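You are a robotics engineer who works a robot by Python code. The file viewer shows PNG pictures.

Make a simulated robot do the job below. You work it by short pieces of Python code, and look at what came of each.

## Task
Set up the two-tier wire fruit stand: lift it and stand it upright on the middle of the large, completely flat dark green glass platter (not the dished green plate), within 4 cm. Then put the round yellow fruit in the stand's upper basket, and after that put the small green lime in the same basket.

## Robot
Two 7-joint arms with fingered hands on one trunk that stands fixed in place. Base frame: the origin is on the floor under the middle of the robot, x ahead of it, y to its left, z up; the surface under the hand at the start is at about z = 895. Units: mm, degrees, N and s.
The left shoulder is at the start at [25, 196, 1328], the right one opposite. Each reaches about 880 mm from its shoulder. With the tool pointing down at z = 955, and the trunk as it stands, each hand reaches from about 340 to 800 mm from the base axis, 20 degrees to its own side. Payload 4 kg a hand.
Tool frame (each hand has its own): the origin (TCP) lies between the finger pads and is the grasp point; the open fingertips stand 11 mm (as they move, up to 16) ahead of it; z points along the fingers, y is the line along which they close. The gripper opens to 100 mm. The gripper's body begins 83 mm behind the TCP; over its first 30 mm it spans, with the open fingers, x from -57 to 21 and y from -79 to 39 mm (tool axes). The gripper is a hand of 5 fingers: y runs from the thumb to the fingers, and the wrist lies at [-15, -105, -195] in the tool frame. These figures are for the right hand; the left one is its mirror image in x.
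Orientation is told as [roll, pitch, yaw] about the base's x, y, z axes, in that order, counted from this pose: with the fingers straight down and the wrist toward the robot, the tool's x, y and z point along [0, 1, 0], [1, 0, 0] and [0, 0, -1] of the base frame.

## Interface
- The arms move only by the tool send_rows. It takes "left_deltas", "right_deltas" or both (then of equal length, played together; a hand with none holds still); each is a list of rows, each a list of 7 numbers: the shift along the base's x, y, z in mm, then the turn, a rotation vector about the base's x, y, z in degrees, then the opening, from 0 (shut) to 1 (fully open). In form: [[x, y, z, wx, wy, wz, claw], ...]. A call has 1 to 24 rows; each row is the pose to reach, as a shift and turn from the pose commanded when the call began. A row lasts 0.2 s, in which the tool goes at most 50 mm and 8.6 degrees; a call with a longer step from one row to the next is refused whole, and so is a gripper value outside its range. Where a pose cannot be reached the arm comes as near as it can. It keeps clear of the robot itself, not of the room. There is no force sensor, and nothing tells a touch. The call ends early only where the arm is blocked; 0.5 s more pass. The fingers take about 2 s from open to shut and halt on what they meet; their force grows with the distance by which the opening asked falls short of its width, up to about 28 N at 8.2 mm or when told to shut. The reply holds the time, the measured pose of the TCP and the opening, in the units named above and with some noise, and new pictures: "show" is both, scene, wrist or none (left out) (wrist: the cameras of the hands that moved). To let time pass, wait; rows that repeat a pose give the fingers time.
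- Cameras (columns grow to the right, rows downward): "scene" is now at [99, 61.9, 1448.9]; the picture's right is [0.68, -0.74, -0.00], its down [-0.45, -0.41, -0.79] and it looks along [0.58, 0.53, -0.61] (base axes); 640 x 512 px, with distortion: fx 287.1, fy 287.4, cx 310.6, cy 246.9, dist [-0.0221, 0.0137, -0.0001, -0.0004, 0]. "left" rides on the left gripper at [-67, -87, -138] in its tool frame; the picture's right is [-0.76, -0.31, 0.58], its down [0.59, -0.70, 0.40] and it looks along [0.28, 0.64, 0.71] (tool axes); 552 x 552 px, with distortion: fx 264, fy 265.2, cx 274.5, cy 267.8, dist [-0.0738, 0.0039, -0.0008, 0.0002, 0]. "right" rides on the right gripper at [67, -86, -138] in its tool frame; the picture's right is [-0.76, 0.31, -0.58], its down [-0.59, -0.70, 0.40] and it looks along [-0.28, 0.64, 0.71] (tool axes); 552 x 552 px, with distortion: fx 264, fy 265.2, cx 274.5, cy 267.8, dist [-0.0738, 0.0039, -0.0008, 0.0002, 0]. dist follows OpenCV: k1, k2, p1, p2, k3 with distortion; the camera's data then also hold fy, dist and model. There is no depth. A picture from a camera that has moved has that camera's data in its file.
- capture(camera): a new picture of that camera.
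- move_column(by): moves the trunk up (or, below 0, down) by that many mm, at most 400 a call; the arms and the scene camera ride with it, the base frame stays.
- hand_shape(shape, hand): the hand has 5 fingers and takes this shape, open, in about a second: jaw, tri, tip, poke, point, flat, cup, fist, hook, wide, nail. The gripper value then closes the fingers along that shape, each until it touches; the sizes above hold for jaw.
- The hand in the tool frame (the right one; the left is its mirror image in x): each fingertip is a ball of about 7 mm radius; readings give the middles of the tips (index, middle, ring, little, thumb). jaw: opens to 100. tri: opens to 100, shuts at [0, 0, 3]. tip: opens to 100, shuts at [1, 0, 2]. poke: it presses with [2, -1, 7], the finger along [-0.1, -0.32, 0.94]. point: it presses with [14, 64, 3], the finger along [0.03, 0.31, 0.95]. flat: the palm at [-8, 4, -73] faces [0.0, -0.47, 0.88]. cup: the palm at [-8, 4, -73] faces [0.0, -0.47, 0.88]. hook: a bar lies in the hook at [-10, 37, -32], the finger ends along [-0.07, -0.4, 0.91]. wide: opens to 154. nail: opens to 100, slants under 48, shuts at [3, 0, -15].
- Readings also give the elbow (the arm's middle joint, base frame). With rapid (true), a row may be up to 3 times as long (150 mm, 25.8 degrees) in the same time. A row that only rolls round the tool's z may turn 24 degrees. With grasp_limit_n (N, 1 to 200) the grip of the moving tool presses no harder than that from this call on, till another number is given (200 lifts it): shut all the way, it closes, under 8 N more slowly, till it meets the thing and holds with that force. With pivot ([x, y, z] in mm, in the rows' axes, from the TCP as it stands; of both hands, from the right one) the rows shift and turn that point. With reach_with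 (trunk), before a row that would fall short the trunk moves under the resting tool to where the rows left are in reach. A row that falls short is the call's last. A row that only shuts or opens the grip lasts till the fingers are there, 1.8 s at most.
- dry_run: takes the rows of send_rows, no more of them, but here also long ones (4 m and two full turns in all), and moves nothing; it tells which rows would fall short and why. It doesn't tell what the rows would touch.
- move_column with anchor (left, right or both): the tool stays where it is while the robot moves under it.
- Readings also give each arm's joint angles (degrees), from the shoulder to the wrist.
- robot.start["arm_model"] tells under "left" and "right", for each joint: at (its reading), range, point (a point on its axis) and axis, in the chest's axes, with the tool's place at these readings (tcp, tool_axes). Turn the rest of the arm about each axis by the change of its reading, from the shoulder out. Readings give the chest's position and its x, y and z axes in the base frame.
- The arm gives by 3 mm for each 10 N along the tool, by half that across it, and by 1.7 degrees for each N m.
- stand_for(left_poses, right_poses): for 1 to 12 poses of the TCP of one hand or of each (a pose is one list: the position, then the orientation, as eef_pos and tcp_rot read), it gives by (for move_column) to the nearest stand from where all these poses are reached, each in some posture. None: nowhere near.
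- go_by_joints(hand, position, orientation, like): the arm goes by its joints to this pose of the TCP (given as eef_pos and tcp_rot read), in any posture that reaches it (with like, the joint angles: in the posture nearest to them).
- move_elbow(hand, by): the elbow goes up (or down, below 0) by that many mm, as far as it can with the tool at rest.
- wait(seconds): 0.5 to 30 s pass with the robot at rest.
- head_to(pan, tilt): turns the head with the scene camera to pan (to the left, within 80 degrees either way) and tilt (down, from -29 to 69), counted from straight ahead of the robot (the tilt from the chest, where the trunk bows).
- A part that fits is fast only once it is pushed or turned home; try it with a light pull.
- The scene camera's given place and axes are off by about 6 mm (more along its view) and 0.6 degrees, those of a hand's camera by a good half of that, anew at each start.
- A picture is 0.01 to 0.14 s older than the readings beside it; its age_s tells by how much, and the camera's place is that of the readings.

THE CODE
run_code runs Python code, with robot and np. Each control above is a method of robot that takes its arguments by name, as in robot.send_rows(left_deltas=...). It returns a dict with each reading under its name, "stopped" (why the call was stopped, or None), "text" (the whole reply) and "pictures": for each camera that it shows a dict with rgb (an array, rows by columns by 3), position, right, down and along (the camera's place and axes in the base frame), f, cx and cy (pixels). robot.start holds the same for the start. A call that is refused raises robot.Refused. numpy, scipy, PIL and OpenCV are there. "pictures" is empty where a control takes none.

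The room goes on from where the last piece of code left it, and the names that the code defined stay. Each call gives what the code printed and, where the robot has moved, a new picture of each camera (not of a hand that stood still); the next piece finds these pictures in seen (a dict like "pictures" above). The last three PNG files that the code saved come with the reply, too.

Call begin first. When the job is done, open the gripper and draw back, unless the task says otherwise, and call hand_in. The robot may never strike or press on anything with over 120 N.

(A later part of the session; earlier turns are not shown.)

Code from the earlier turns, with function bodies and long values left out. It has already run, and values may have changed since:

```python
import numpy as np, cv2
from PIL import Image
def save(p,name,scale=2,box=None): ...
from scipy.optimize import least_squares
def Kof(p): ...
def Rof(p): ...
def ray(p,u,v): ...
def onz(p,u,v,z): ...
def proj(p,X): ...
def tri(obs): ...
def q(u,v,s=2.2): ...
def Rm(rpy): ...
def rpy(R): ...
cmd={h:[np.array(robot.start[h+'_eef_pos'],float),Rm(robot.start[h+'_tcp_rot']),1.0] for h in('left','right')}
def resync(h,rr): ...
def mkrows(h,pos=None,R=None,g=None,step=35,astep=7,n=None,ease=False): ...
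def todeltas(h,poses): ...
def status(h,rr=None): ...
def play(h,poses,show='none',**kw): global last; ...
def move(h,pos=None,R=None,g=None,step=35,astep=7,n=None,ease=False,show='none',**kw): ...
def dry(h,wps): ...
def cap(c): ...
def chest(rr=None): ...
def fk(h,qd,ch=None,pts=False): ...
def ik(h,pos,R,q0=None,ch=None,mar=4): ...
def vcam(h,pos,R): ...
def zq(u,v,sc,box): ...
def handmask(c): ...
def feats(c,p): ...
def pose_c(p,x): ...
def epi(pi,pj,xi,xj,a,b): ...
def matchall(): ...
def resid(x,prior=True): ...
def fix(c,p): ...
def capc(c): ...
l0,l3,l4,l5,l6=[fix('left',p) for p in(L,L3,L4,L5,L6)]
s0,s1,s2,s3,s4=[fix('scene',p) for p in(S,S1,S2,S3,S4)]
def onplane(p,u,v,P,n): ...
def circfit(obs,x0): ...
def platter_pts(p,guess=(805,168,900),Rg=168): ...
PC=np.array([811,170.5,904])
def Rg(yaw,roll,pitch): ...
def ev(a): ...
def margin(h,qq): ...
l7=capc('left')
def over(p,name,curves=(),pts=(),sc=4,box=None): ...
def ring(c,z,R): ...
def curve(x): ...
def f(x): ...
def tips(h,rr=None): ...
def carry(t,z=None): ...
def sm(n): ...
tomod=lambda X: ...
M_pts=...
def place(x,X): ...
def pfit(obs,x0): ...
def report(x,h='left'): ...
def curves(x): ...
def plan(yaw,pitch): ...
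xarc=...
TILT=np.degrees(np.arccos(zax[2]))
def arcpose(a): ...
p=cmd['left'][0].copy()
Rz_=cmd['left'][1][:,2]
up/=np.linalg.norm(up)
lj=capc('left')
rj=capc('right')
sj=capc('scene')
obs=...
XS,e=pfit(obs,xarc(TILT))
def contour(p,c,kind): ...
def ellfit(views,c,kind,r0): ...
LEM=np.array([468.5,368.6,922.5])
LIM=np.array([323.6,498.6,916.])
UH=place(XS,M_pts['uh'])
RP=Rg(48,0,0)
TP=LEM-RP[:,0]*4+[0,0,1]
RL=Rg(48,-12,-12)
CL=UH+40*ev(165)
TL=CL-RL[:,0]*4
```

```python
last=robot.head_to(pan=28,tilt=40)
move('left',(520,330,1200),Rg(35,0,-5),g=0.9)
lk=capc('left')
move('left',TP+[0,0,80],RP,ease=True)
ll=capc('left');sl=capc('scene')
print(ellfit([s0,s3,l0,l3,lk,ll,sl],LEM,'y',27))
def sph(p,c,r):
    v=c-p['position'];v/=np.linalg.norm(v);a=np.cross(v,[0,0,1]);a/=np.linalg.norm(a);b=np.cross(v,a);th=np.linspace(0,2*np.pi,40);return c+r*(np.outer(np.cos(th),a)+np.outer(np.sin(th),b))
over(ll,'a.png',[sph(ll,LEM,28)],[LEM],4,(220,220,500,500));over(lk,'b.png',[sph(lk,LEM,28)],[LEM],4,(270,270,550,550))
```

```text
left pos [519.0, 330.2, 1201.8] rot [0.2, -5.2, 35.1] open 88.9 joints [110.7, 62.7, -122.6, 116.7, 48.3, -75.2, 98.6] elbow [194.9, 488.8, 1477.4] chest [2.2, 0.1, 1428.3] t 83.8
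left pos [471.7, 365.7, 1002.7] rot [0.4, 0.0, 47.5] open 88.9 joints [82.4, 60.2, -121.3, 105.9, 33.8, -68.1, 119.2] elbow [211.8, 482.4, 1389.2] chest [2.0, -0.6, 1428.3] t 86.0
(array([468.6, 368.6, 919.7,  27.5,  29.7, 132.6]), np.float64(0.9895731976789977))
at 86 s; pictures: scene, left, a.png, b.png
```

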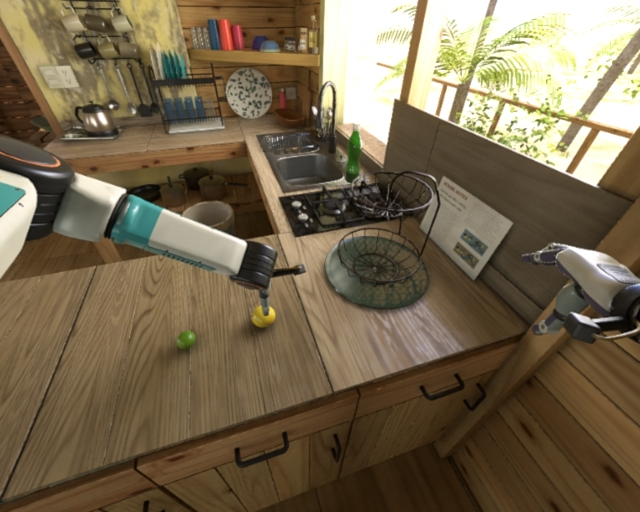

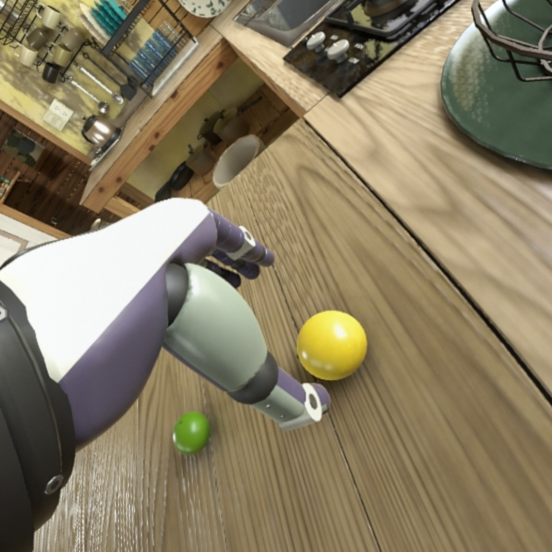

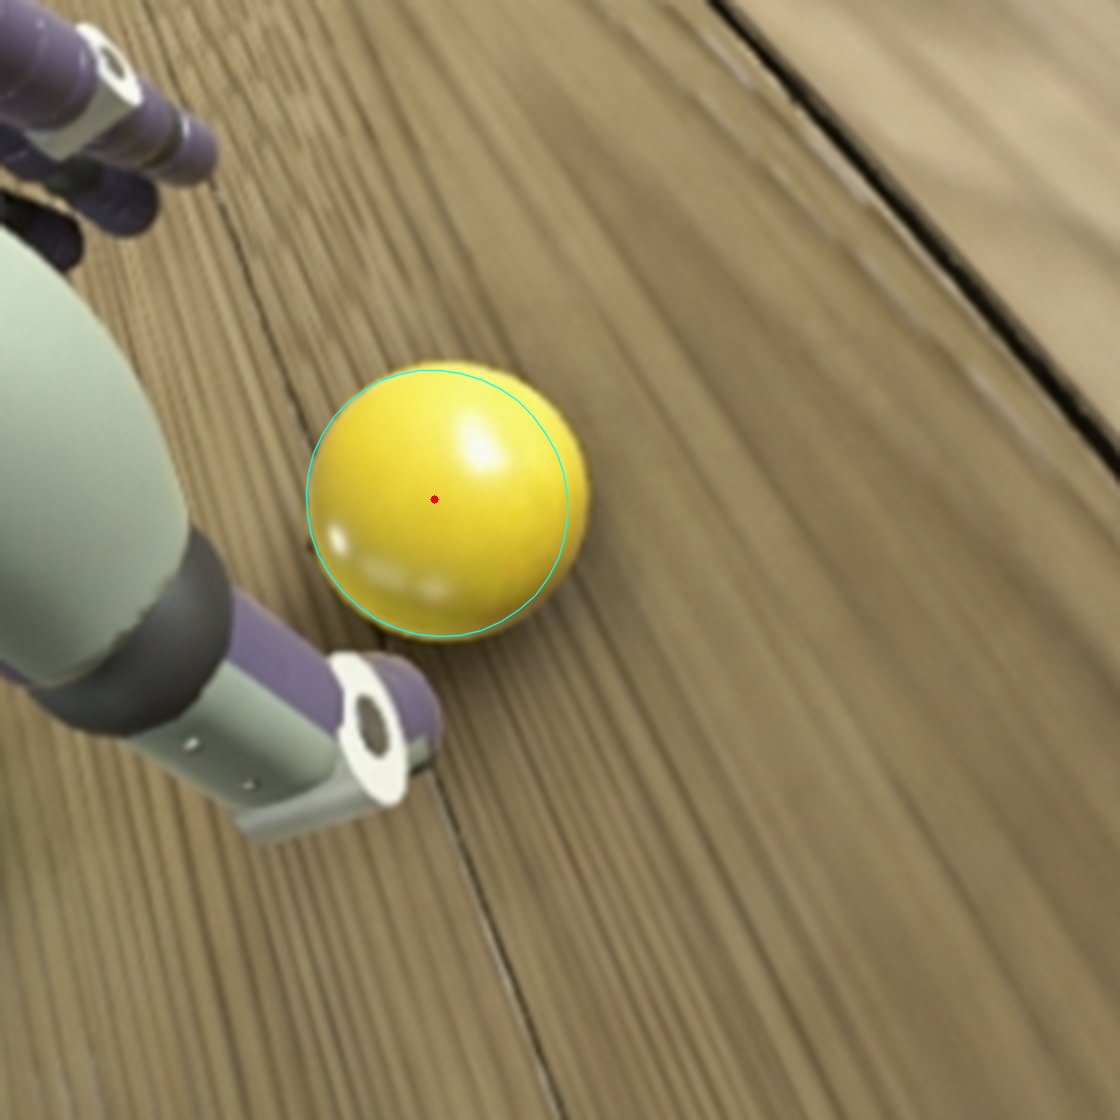

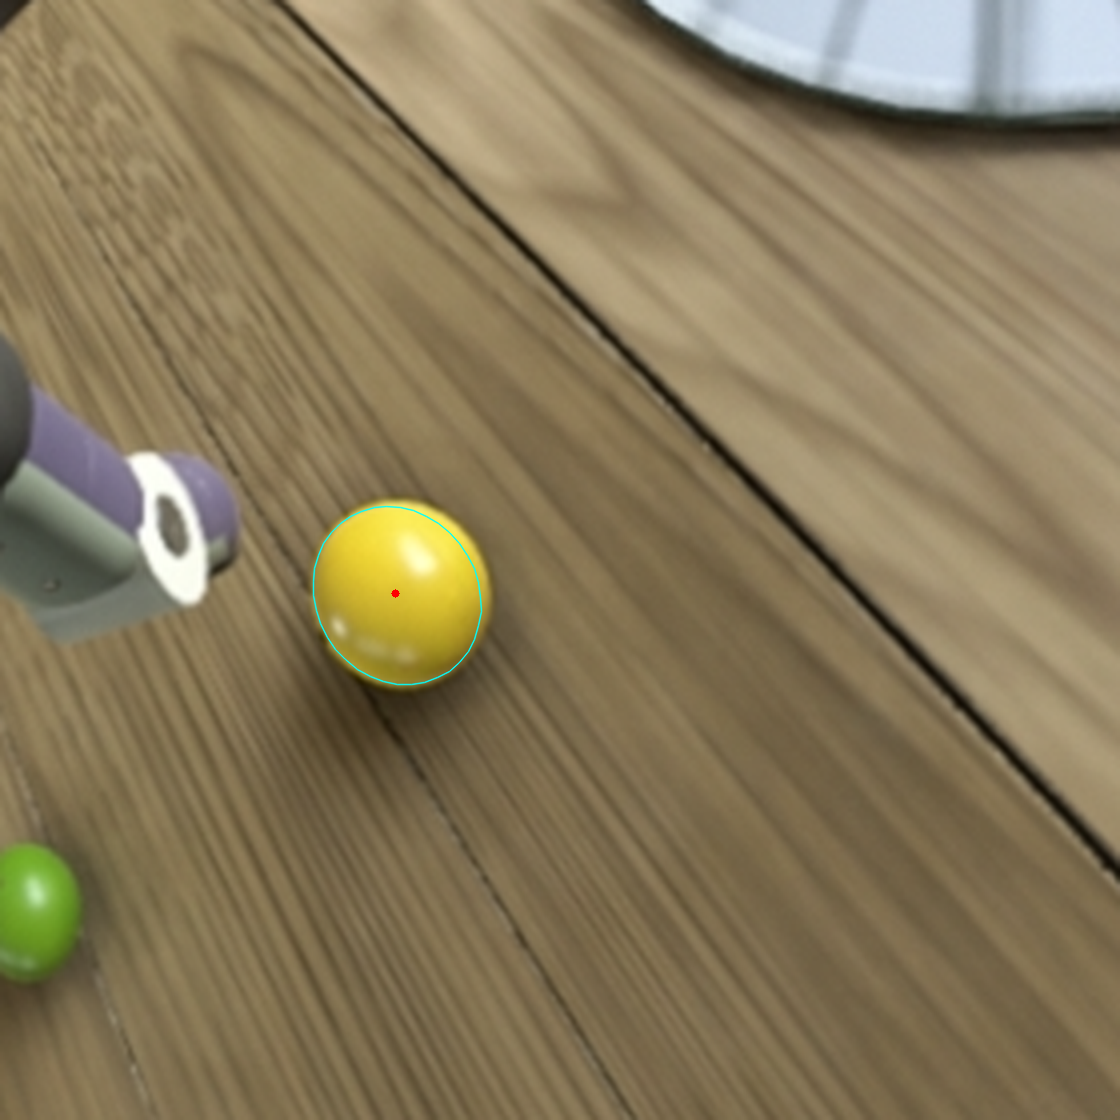

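```python
LEM=np.array([470,367.8,922.]); TP=LEM-RP[:,0]*4
move('left',TP,RP,step=18,ease=True)
move('left',g=0.66,n=1)
move('left',g=0.0,n=2,grasp_limit_n=14)
print(last['left_fingertips'])
move('left',TP+[0,0,35],n=5)
print(last['left_fingertips'])
lm=capc('left');sm_=capc('scene')
c=np.array(last['left_eef_pos'])+RP[:,0]*4
over(lm,'a.png',[sph(lm,c,28.5)],[c],4,(180,200,460,480));over(sm_,'b.png',[sph(sm_,c,28.5)],[],8,(210,260,330,370))
```

```text
left pos [473.2, 366.4, 922.6] rot [0.3, 0.0, 47.5] open 88.9 joints [72.7, 53.1, -122.1, 94.4, 28.5, -61.4, 125.9] elbow [228.8, 455.1, 1346.4] chest [1.8, -0.6, 1427.9] t 87.7
left pos [473.5, 366.4, 922.1] rot [0.3, 0.0, 47.5] open 66.5 joints [72.6, 53.0, -122.1, 94.3, 28.5, -61.4, 125.9] elbow [233.3, 455.3, 1340.9] chest [1.9, -0.4, 1427.9] t 89.0
left pos [473.4, 366.6, 922.3] rot [0.3, 0.0, 47.5] open 50.9 joints [72.6, 53.0, -122.1, 94.3, 28.5, -61.4, 125.9] elbow [233.3, 455.3, 1340.9] chest [1.6, -0.4, 1427.9] t 90.5
[[-5.8, 27.6, 3.7], [10.5, 32.2, 4.1], [26.8, 23.8, 0.4], [42.2, 28.5, -12.0], [-0.1, -38.2, 2.1]]
left pos [472.5, 365.8, 958.5] rot [0.2, 0.1, 48.1] open 43.9 joints [76.0, 56.3, -120.6, 99.6, 30.7, -64.9, 122.9] elbow [223.1, 465.7, 1363.3] chest [1.7, -0.4, 1427.9] t 92.0
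[[-5.8, 27.6, 3.7], [11.0, 27.9, 5.0], [29.2, 21.2, 0.1], [42.1, 23.7, -10.6], [-1.3, -34.0, 3.4]]
at 92 s; pictures: scene, left, a.png, b.png
```

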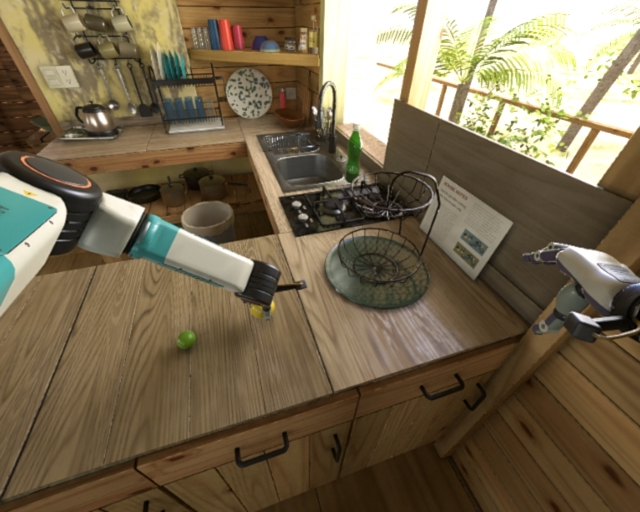

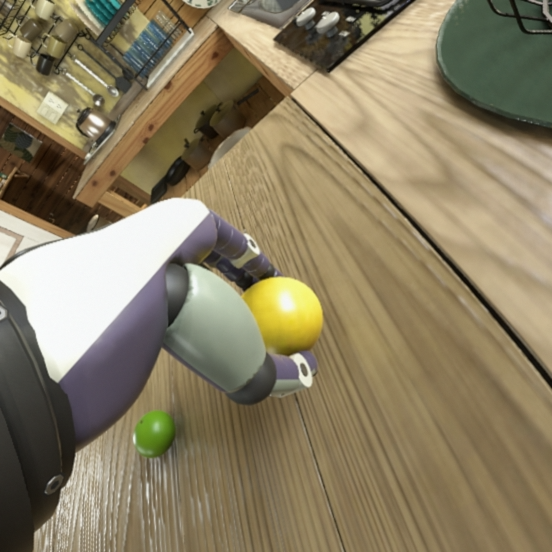

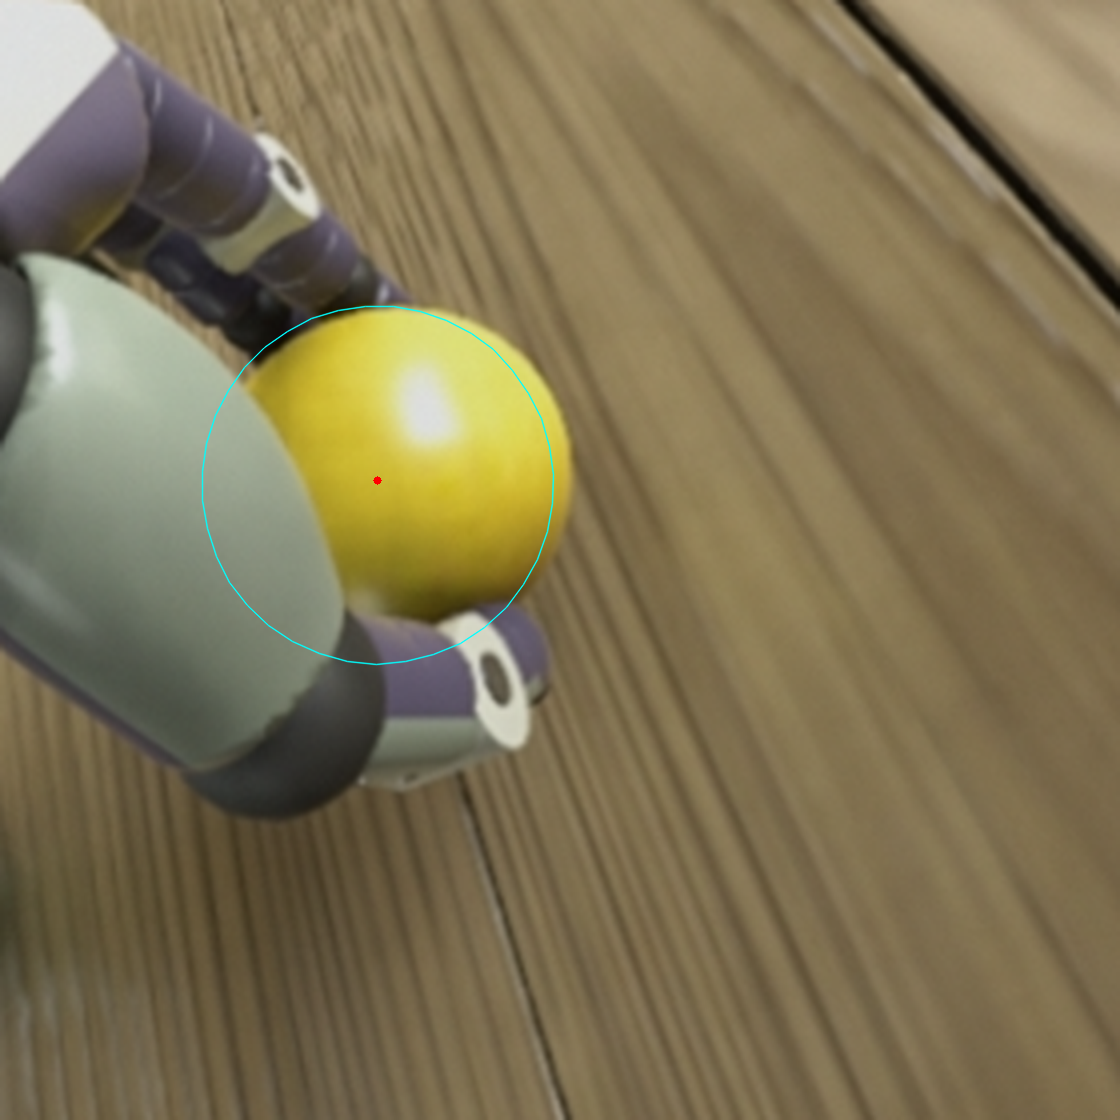

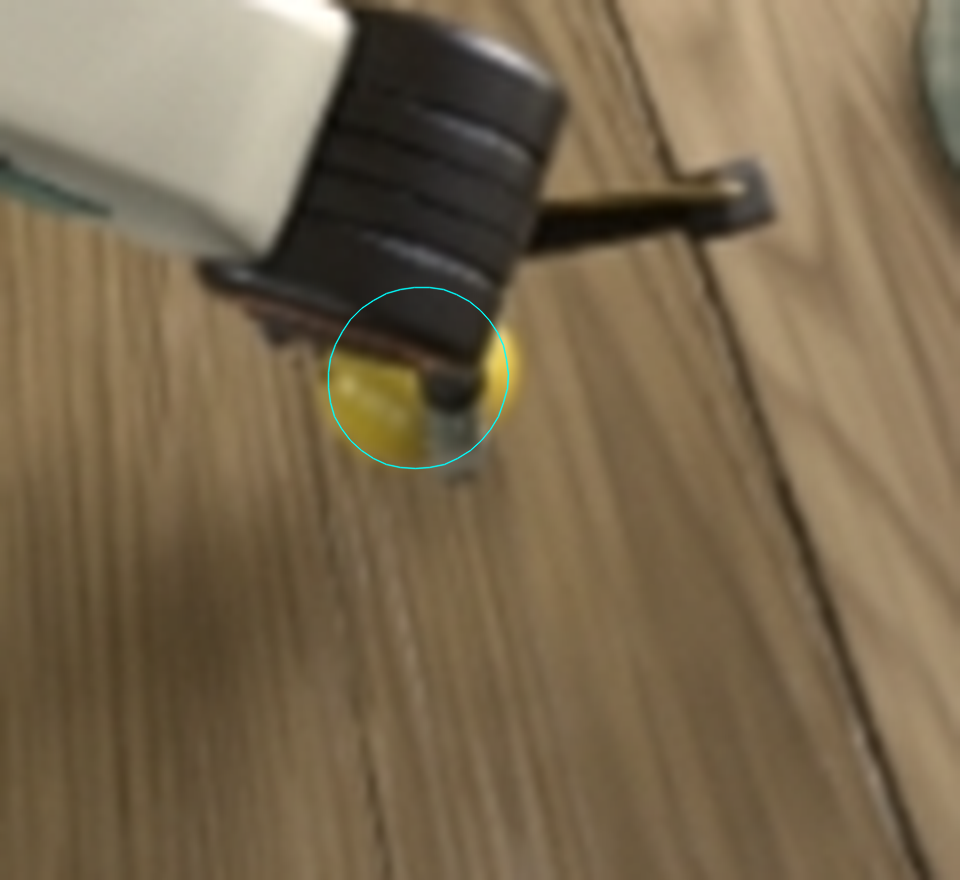

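```python
last=robot.wait(seconds=1.5);status('left');print(last['left_fingertips'])
ln=capc('left')
move('left',TP+[0,0,150],ease=True);print(last['left_fingertips'])
lo_=capc('left')
Image.fromarray(np.hstack([p['rgb'][220:420,200:380] for p in(lm,ln,lo_)])).resize((1620,600),Image.LANCZOS).save('a.png')
```

```text
left pos [472.3, 365.6, 958.1] rot [0.2, 0.1, 48.1] open 43.6 joints [76.0, 56.3, -120.6, 99.5, 30.7, -64.9, 122.8] elbow [223.1, 465.7, 1363.3] chest [1.7, -0.4, 1427.9] t 93.5
[[-5.5, 26.3, 4.3], [11.0, 27.9, 5.0], [28.7, 21.7, 0.5], [42.1, 23.7, -10.6], [0.2, -32.7, 3.2]]
left pos [472.2, 366.8, 1073.9] rot [0.2, 0.1, 48.1] open 43.9 joints [90.0, 65.0, -118.4, 112.8, 39.9, -74.5, 112.6] elbow [188.9, 496.8, 1411.7] chest [1.7, -0.3, 1427.8] t 95.0
[[-5.5, 26.3, 4.3], [11.0, 27.9, 5.0], [28.7, 21.7, 0.5], [42.1, 23.7, -10.6], [-0.6, -32.7, 3.0]]
at 95 s; pictures: scene, left, a.png
```

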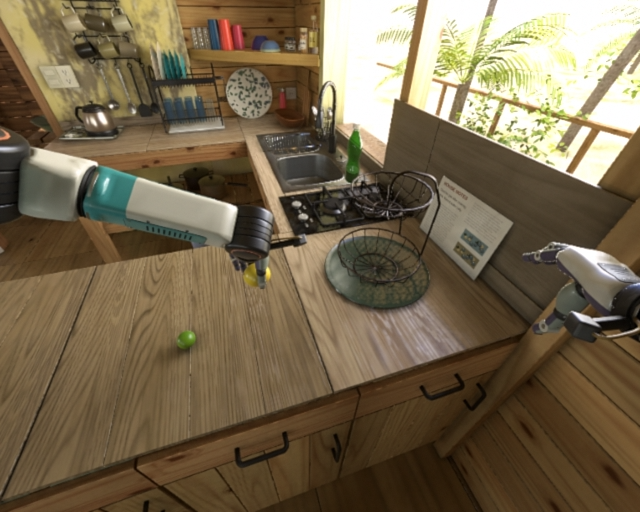

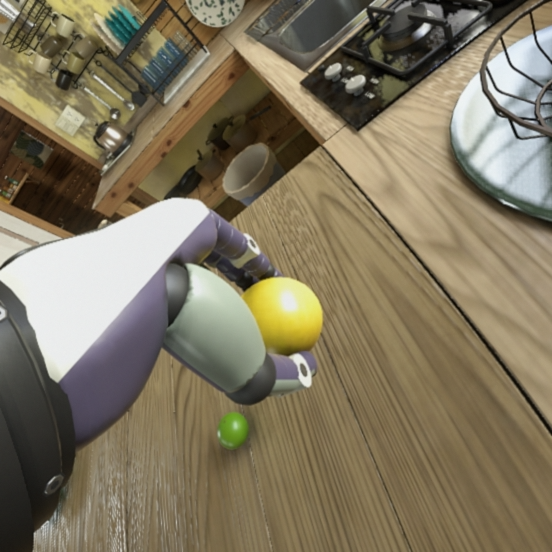

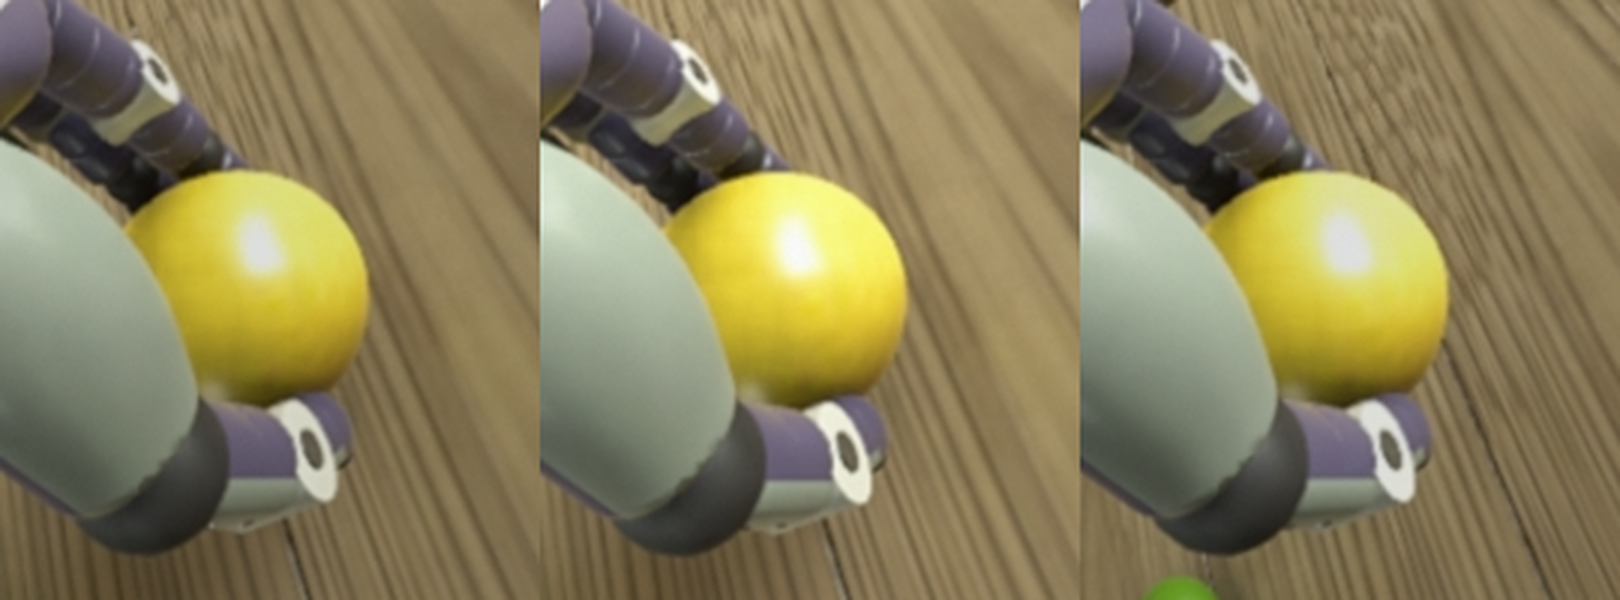

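```python
CL=UH+43*ev(165);CL[2]=1162; TL=CL-RL[:,0]*2
move('left',(560,310,1290),Rg(48,-6,-6),ease=True)
move('left',TL+[-8,3,110],RL,ease=True)
last=robot.head_to(pan=15,tilt=32)
move('left',TL+[-3,1,55],RL,step=15)
def look3(c=None,r=28):
    a,b,d_=capc('left'),capc('scene'),capc('right')
    ex=lambda p:[] if c is None else [sph(p,c,r)]
    over(a,'a.png',curves(XS)[:1]+curves(XS)[3:]+ex(a),[],3,(130,150,530,552));over(b,'b.png',ex(b),[],7,(240,120,400,290));over(d_,'c.png',ex(d_),[],6,(70,30,270,220))
    return a,b,d_
look3(CL);print(last['left_fingertips'])
```

```text
left pos [557.9, 312.1, 1291.2] rot [-5.9, -5.8, 48.6] open 43.8 joints [108.1, 56.3, -106.0, 108.7, 56.0, -88.8, 102.9] elbow [226.0, 464.4, 1488.9] chest [-0.4, -0.7, 1430.3] t 97.6
left pos [757.8, 184.1, 1274.3] rot [-12.0, -11.7, 50.6] open 43.8 joints [97.1, 18.1, -103.3, 56.2, 51.8, -74.8, 99.9] elbow [355.8, 276.2, 1461.6] chest [2.1, 0.5, 1426.6] t 100.2
left pos [764.1, 181.7, 1216.9] rot [-12.1, -11.9, 50.7] open 43.8 joints [91.0, 16.3, -103.9, 52.7, 47.9, -70.8, 103.0] elbow [357.5, 264.1, 1433.6] chest [1.9, 0.7, 1433.6] t 102.7
[[-5.5, 26.3, 4.3], [11.0, 27.9, 5.0], [28.7, 21.7, 0.5], [42.1, 23.7, -10.6], [-0.5, -32.6, 2.8]]
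at 103 s; pictures: scene, left, a.png, b.png, c.png
```

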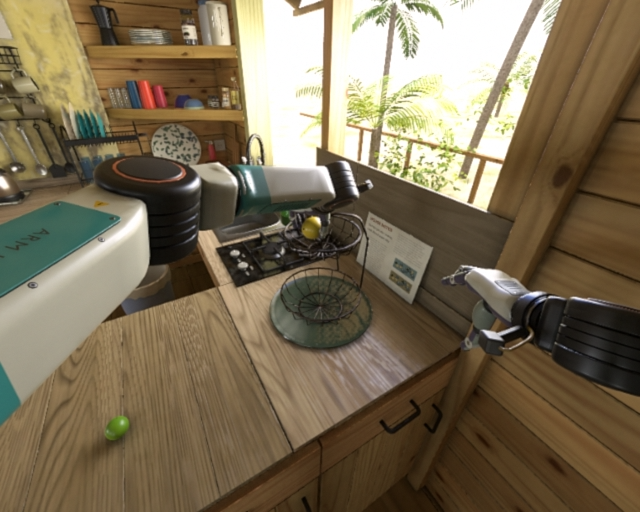

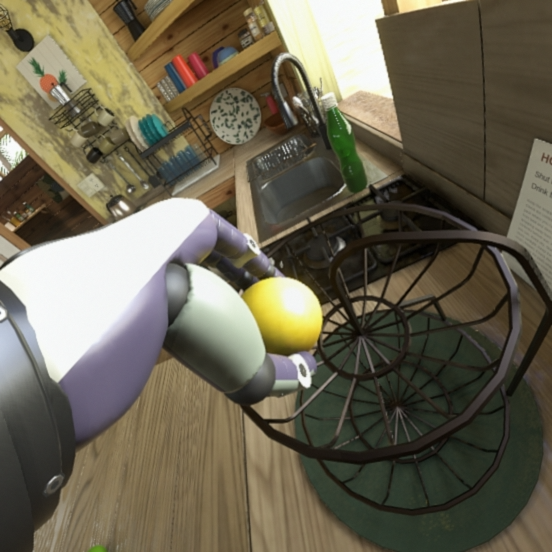

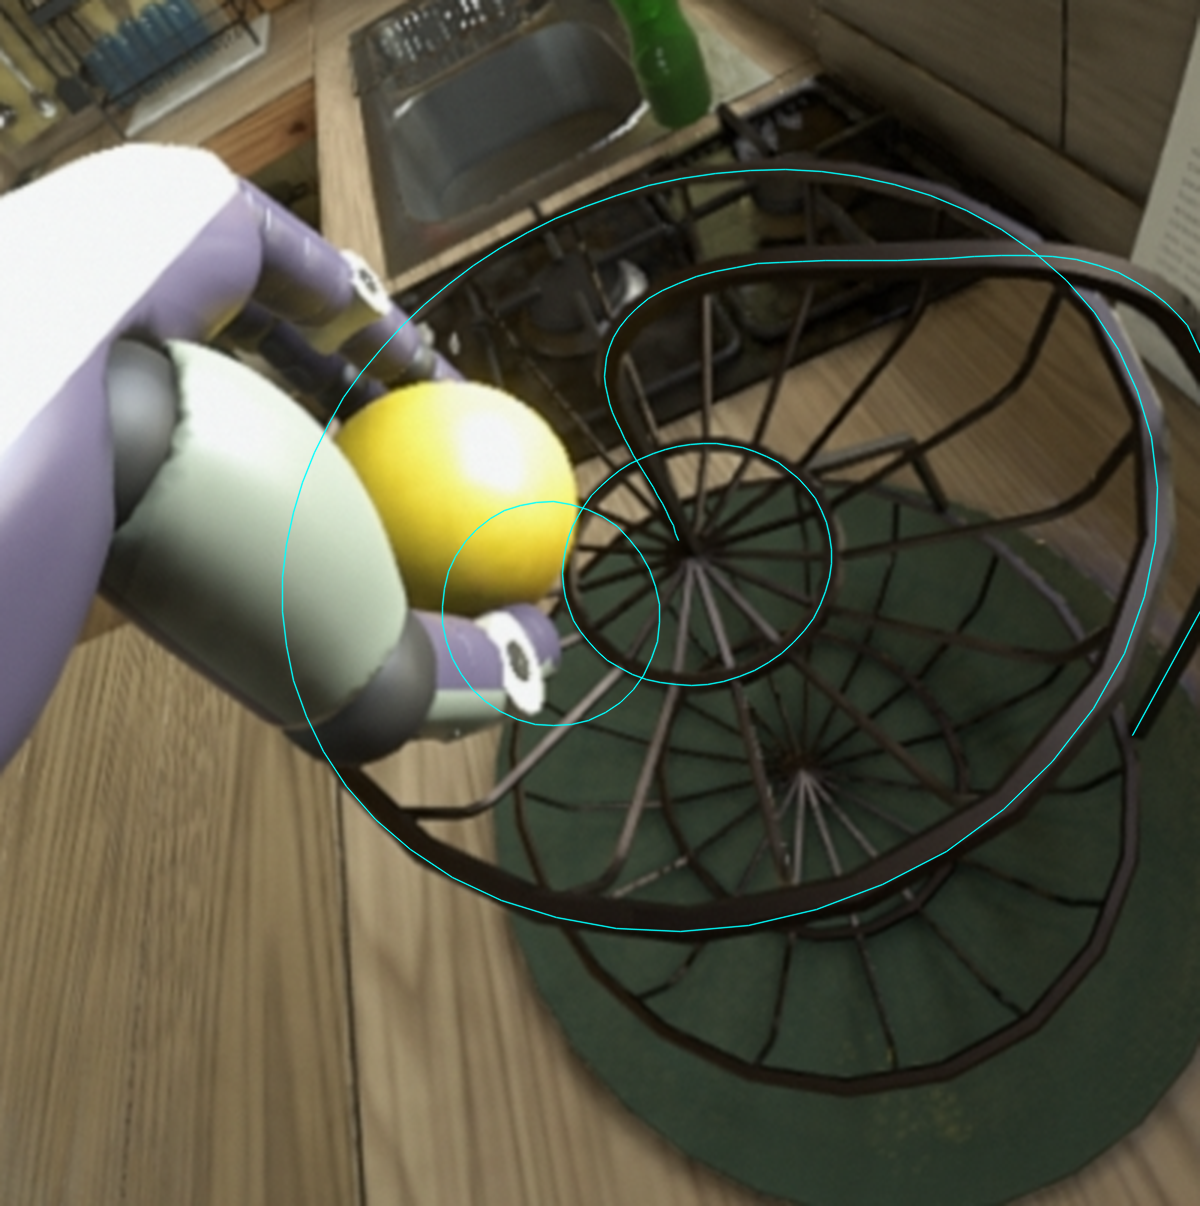

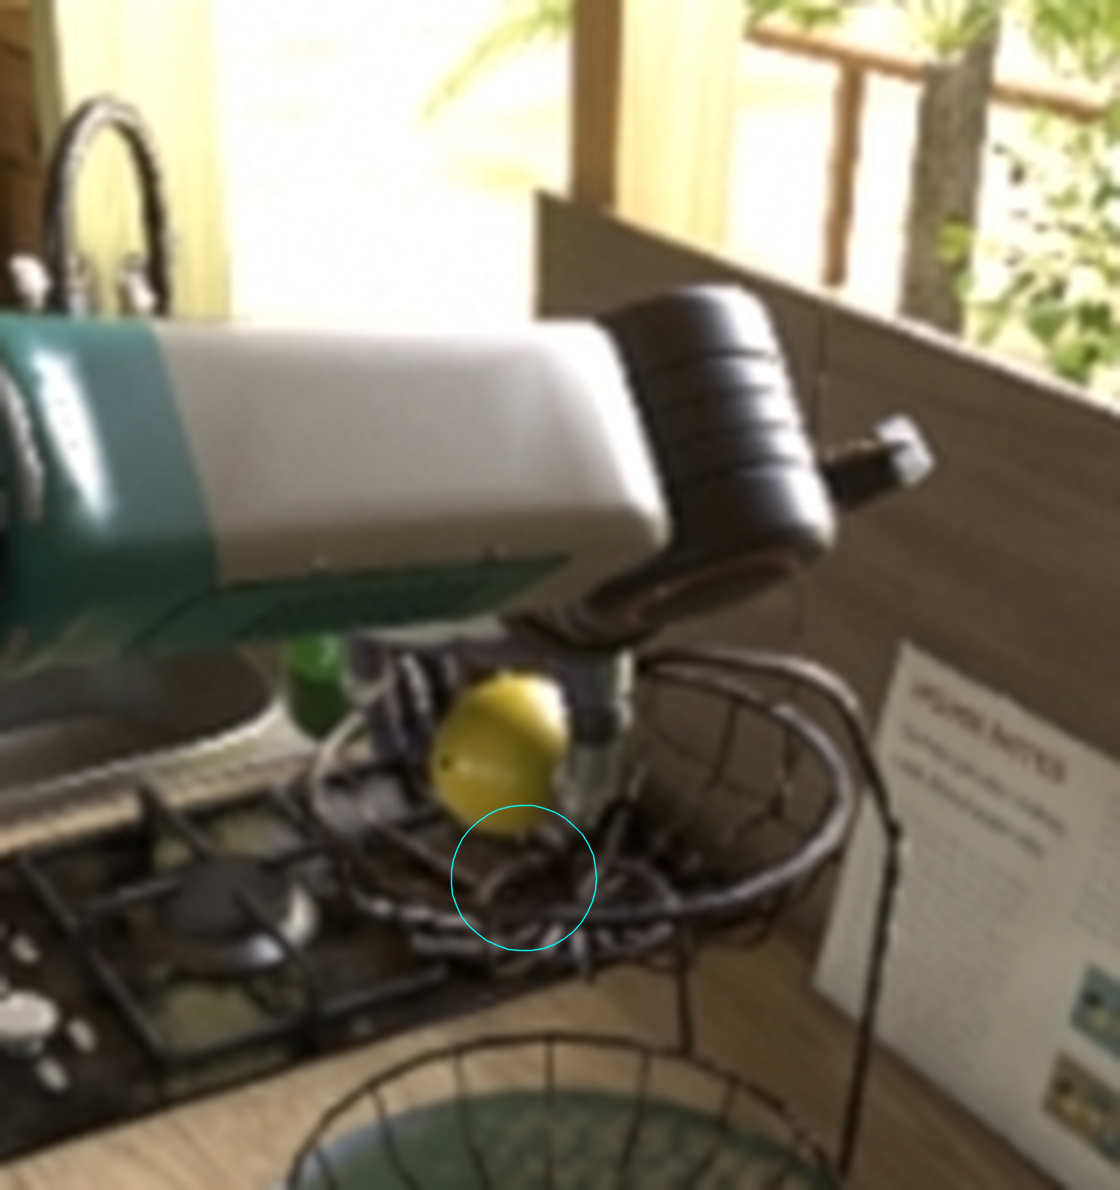

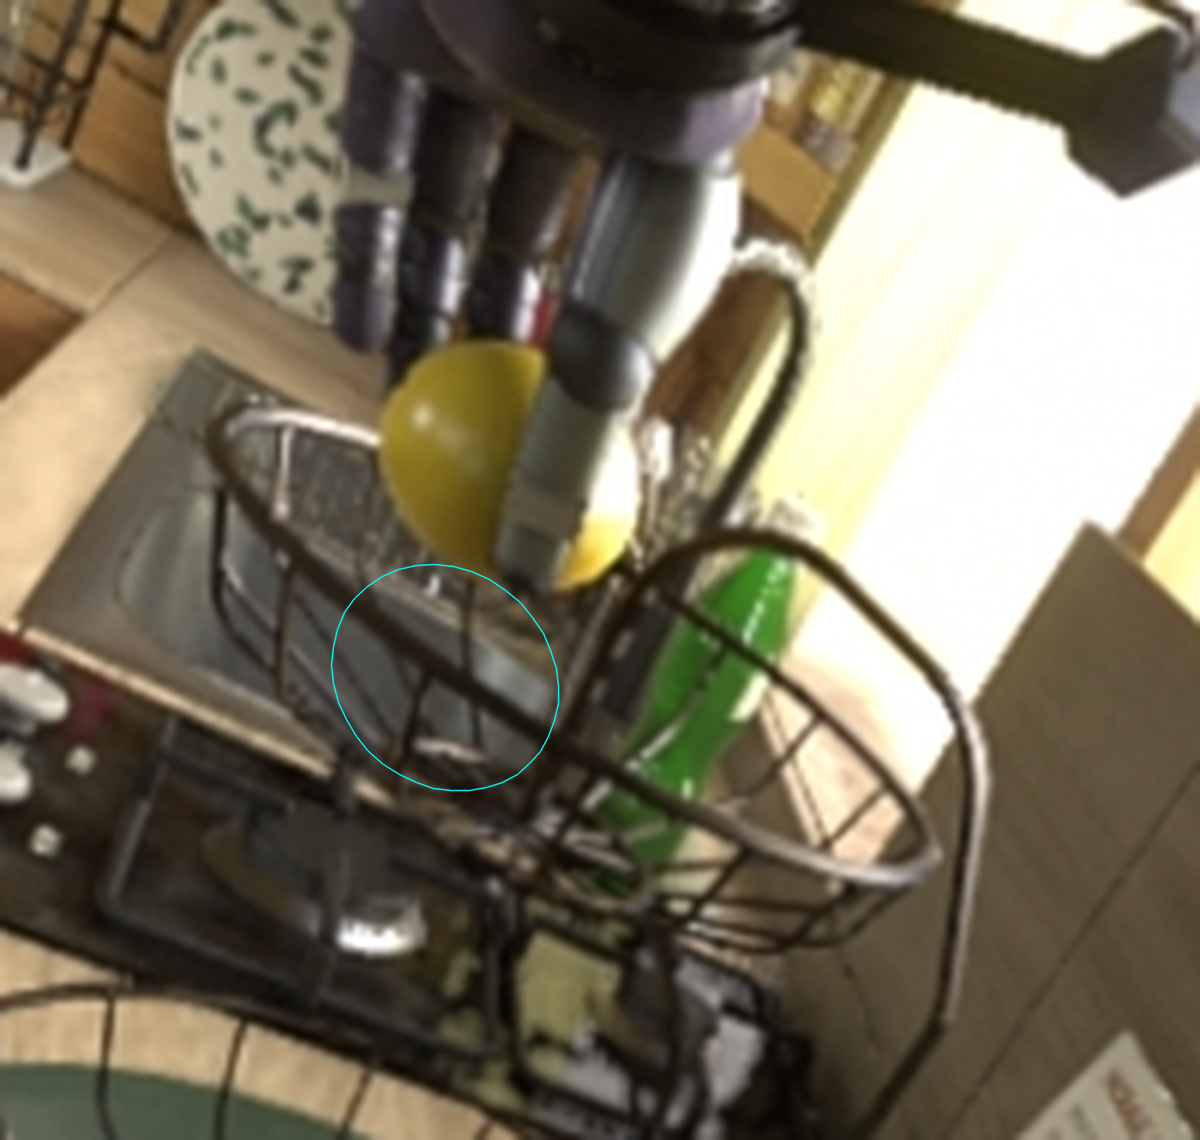

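```python
move('left',TL+[0,0,15],RL,step=10)
move('left',TL+[0,0,0],RL,n=4)
a,b,d_=look3(CL);print(last['left_fingertips'])
over(d_,'c.png',curves(XS)[:1]+curves(XS)[3:]+[sph(d_,CL,28)],[],6,(70,30,270,220))
```

```text
left pos [766.7, 179.0, 1178.2] rot [-12.0, -11.9, 50.6] open 43.8 joints [87.0, 14.5, -104.0, 48.8, 45.5, -67.8, 104.3] elbow [361.2, 255.0, 1411.9] chest [1.8, 0.4, 1433.6] t 104.1
left pos [765.1, 181.3, 1164.2] rot [-12.1, -11.8, 50.7] open 43.8 joints [85.6, 13.9, -104.0, 47.6, 44.7, -66.9, 104.7] elbow [356.9, 250.4, 1398.8] chest [1.9, 0.5, 1433.6] t 105.3
[[-5.5, 26.3, 4.3], [11.2, 29.4, 3.1], [28.7, 21.7, 0.5], [42.1, 23.7, -10.6], [-0.5, -32.6, 2.8]]
at 105 s; pictures: scene, left, a.png, b.png, c.png
```

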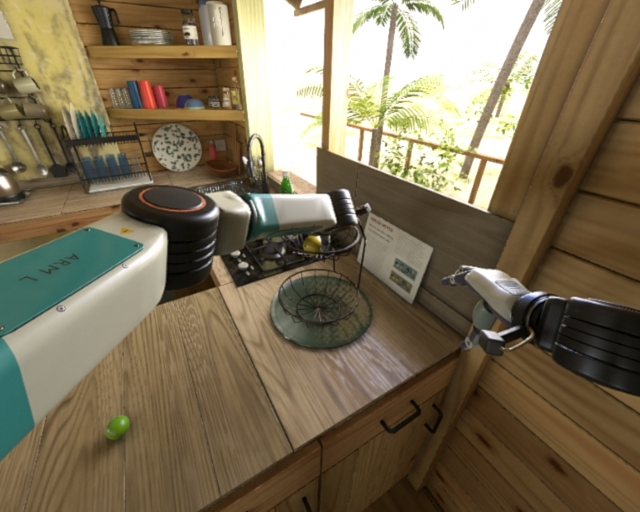

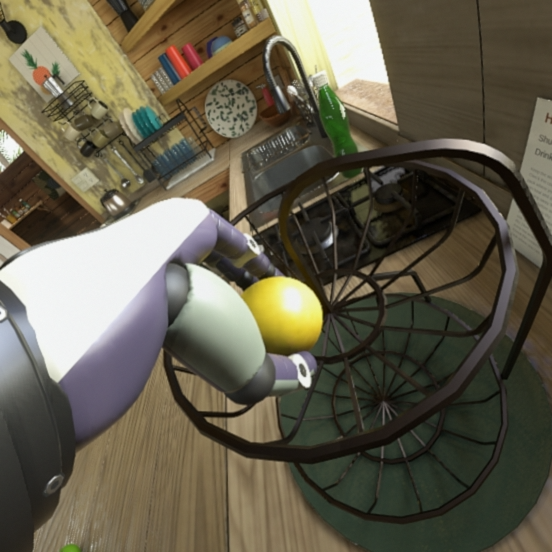

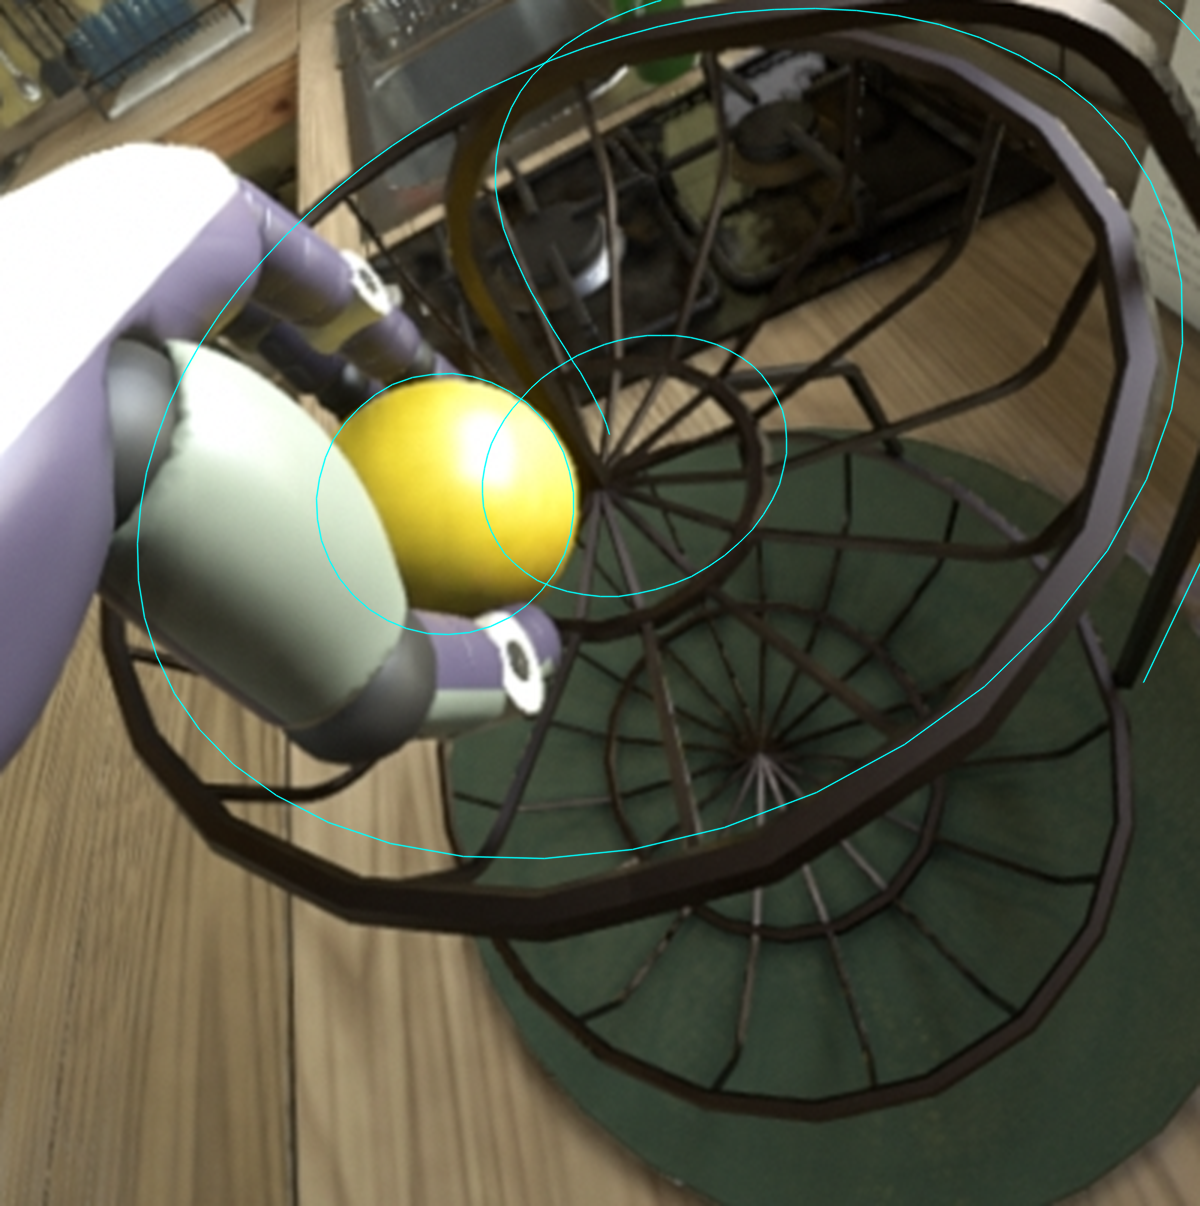

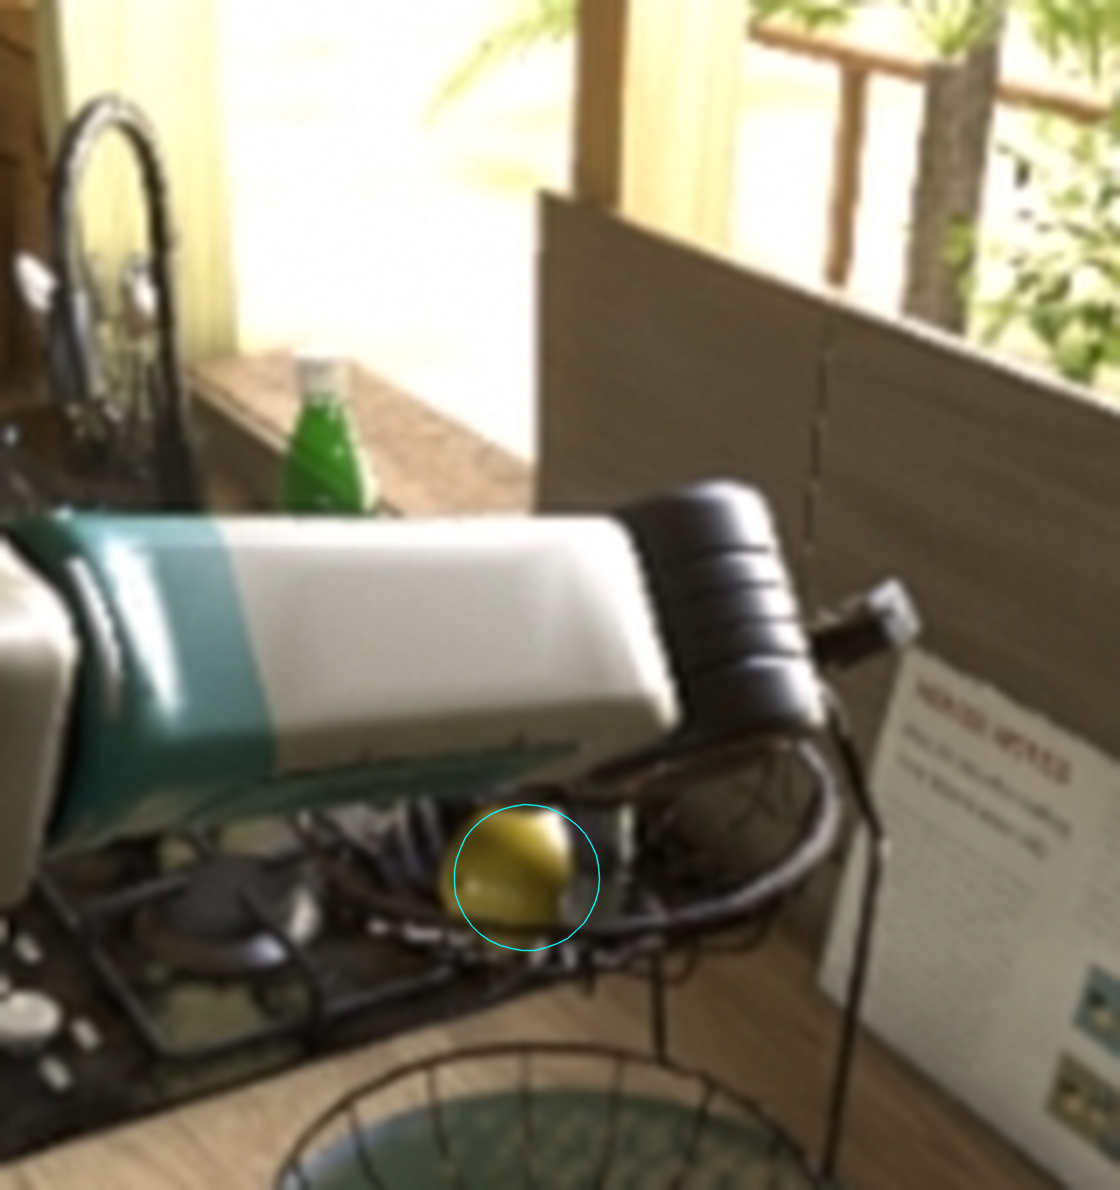

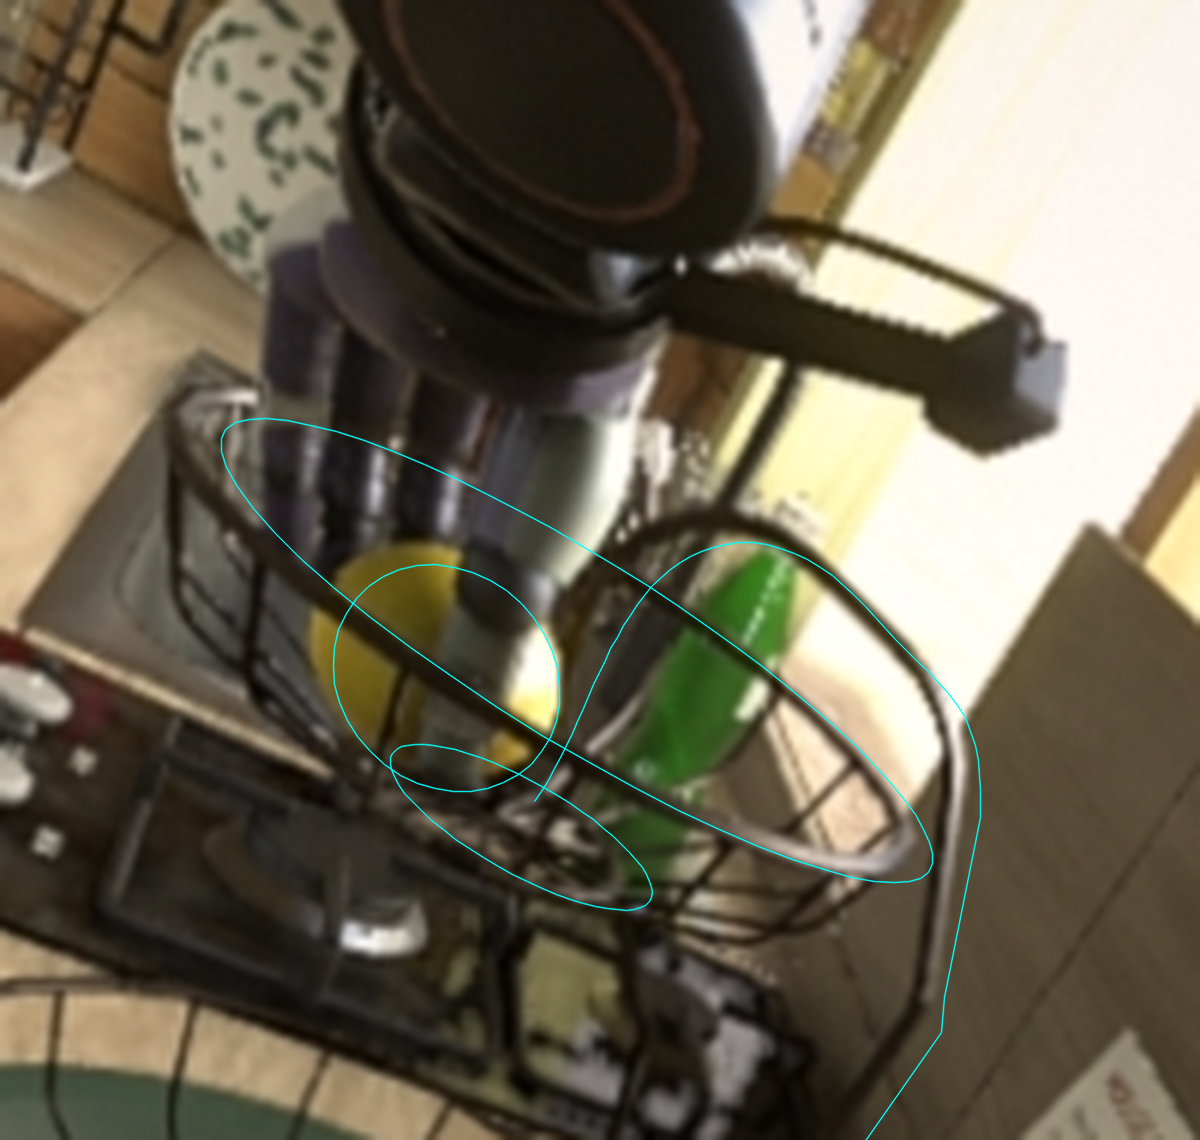

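```python
move('left',TL+[1.5,-0.5,7],RL,n=6)
last=robot.wait(seconds=0.5);status('left')
a,b,d_=look3(CL+[0,0,7]);print(last['left_fingertips'])
over(d_,'c.png',curves(XS)+[sph(d_,CL+[0,0,7],28)],[],4,(0,30,300,330))
```

```text
left pos [768.9, 180.2, 1169.7] rot [-12.0, -11.8, 50.6] open 43.8 joints [86.0, 13.8, -103.6, 47.2, 44.9, -67.0, 104.0] elbow [360.6, 247.2, 1403.0] chest [1.9, 0.7, 1433.6] t 106.6
left pos [768.2, 178.7, 1170.4] rot [-12.1, -11.8, 50.5] open 43.8 joints [86.0, 13.7, -103.6, 47.2, 44.9, -67.0, 104.1] elbow [359.2, 247.4, 1401.3] chest [0.7, -1.1, 1434.2] t 107.1
[[-5.5, 26.3, 4.3], [11.2, 29.4, 3.1], [28.7, 21.7, 0.5], [42.1, 23.7, -10.6], [-0.5, -32.6, 2.8]]
at 107 s; pictures: scene, left, a.png, b.png, c.png
```

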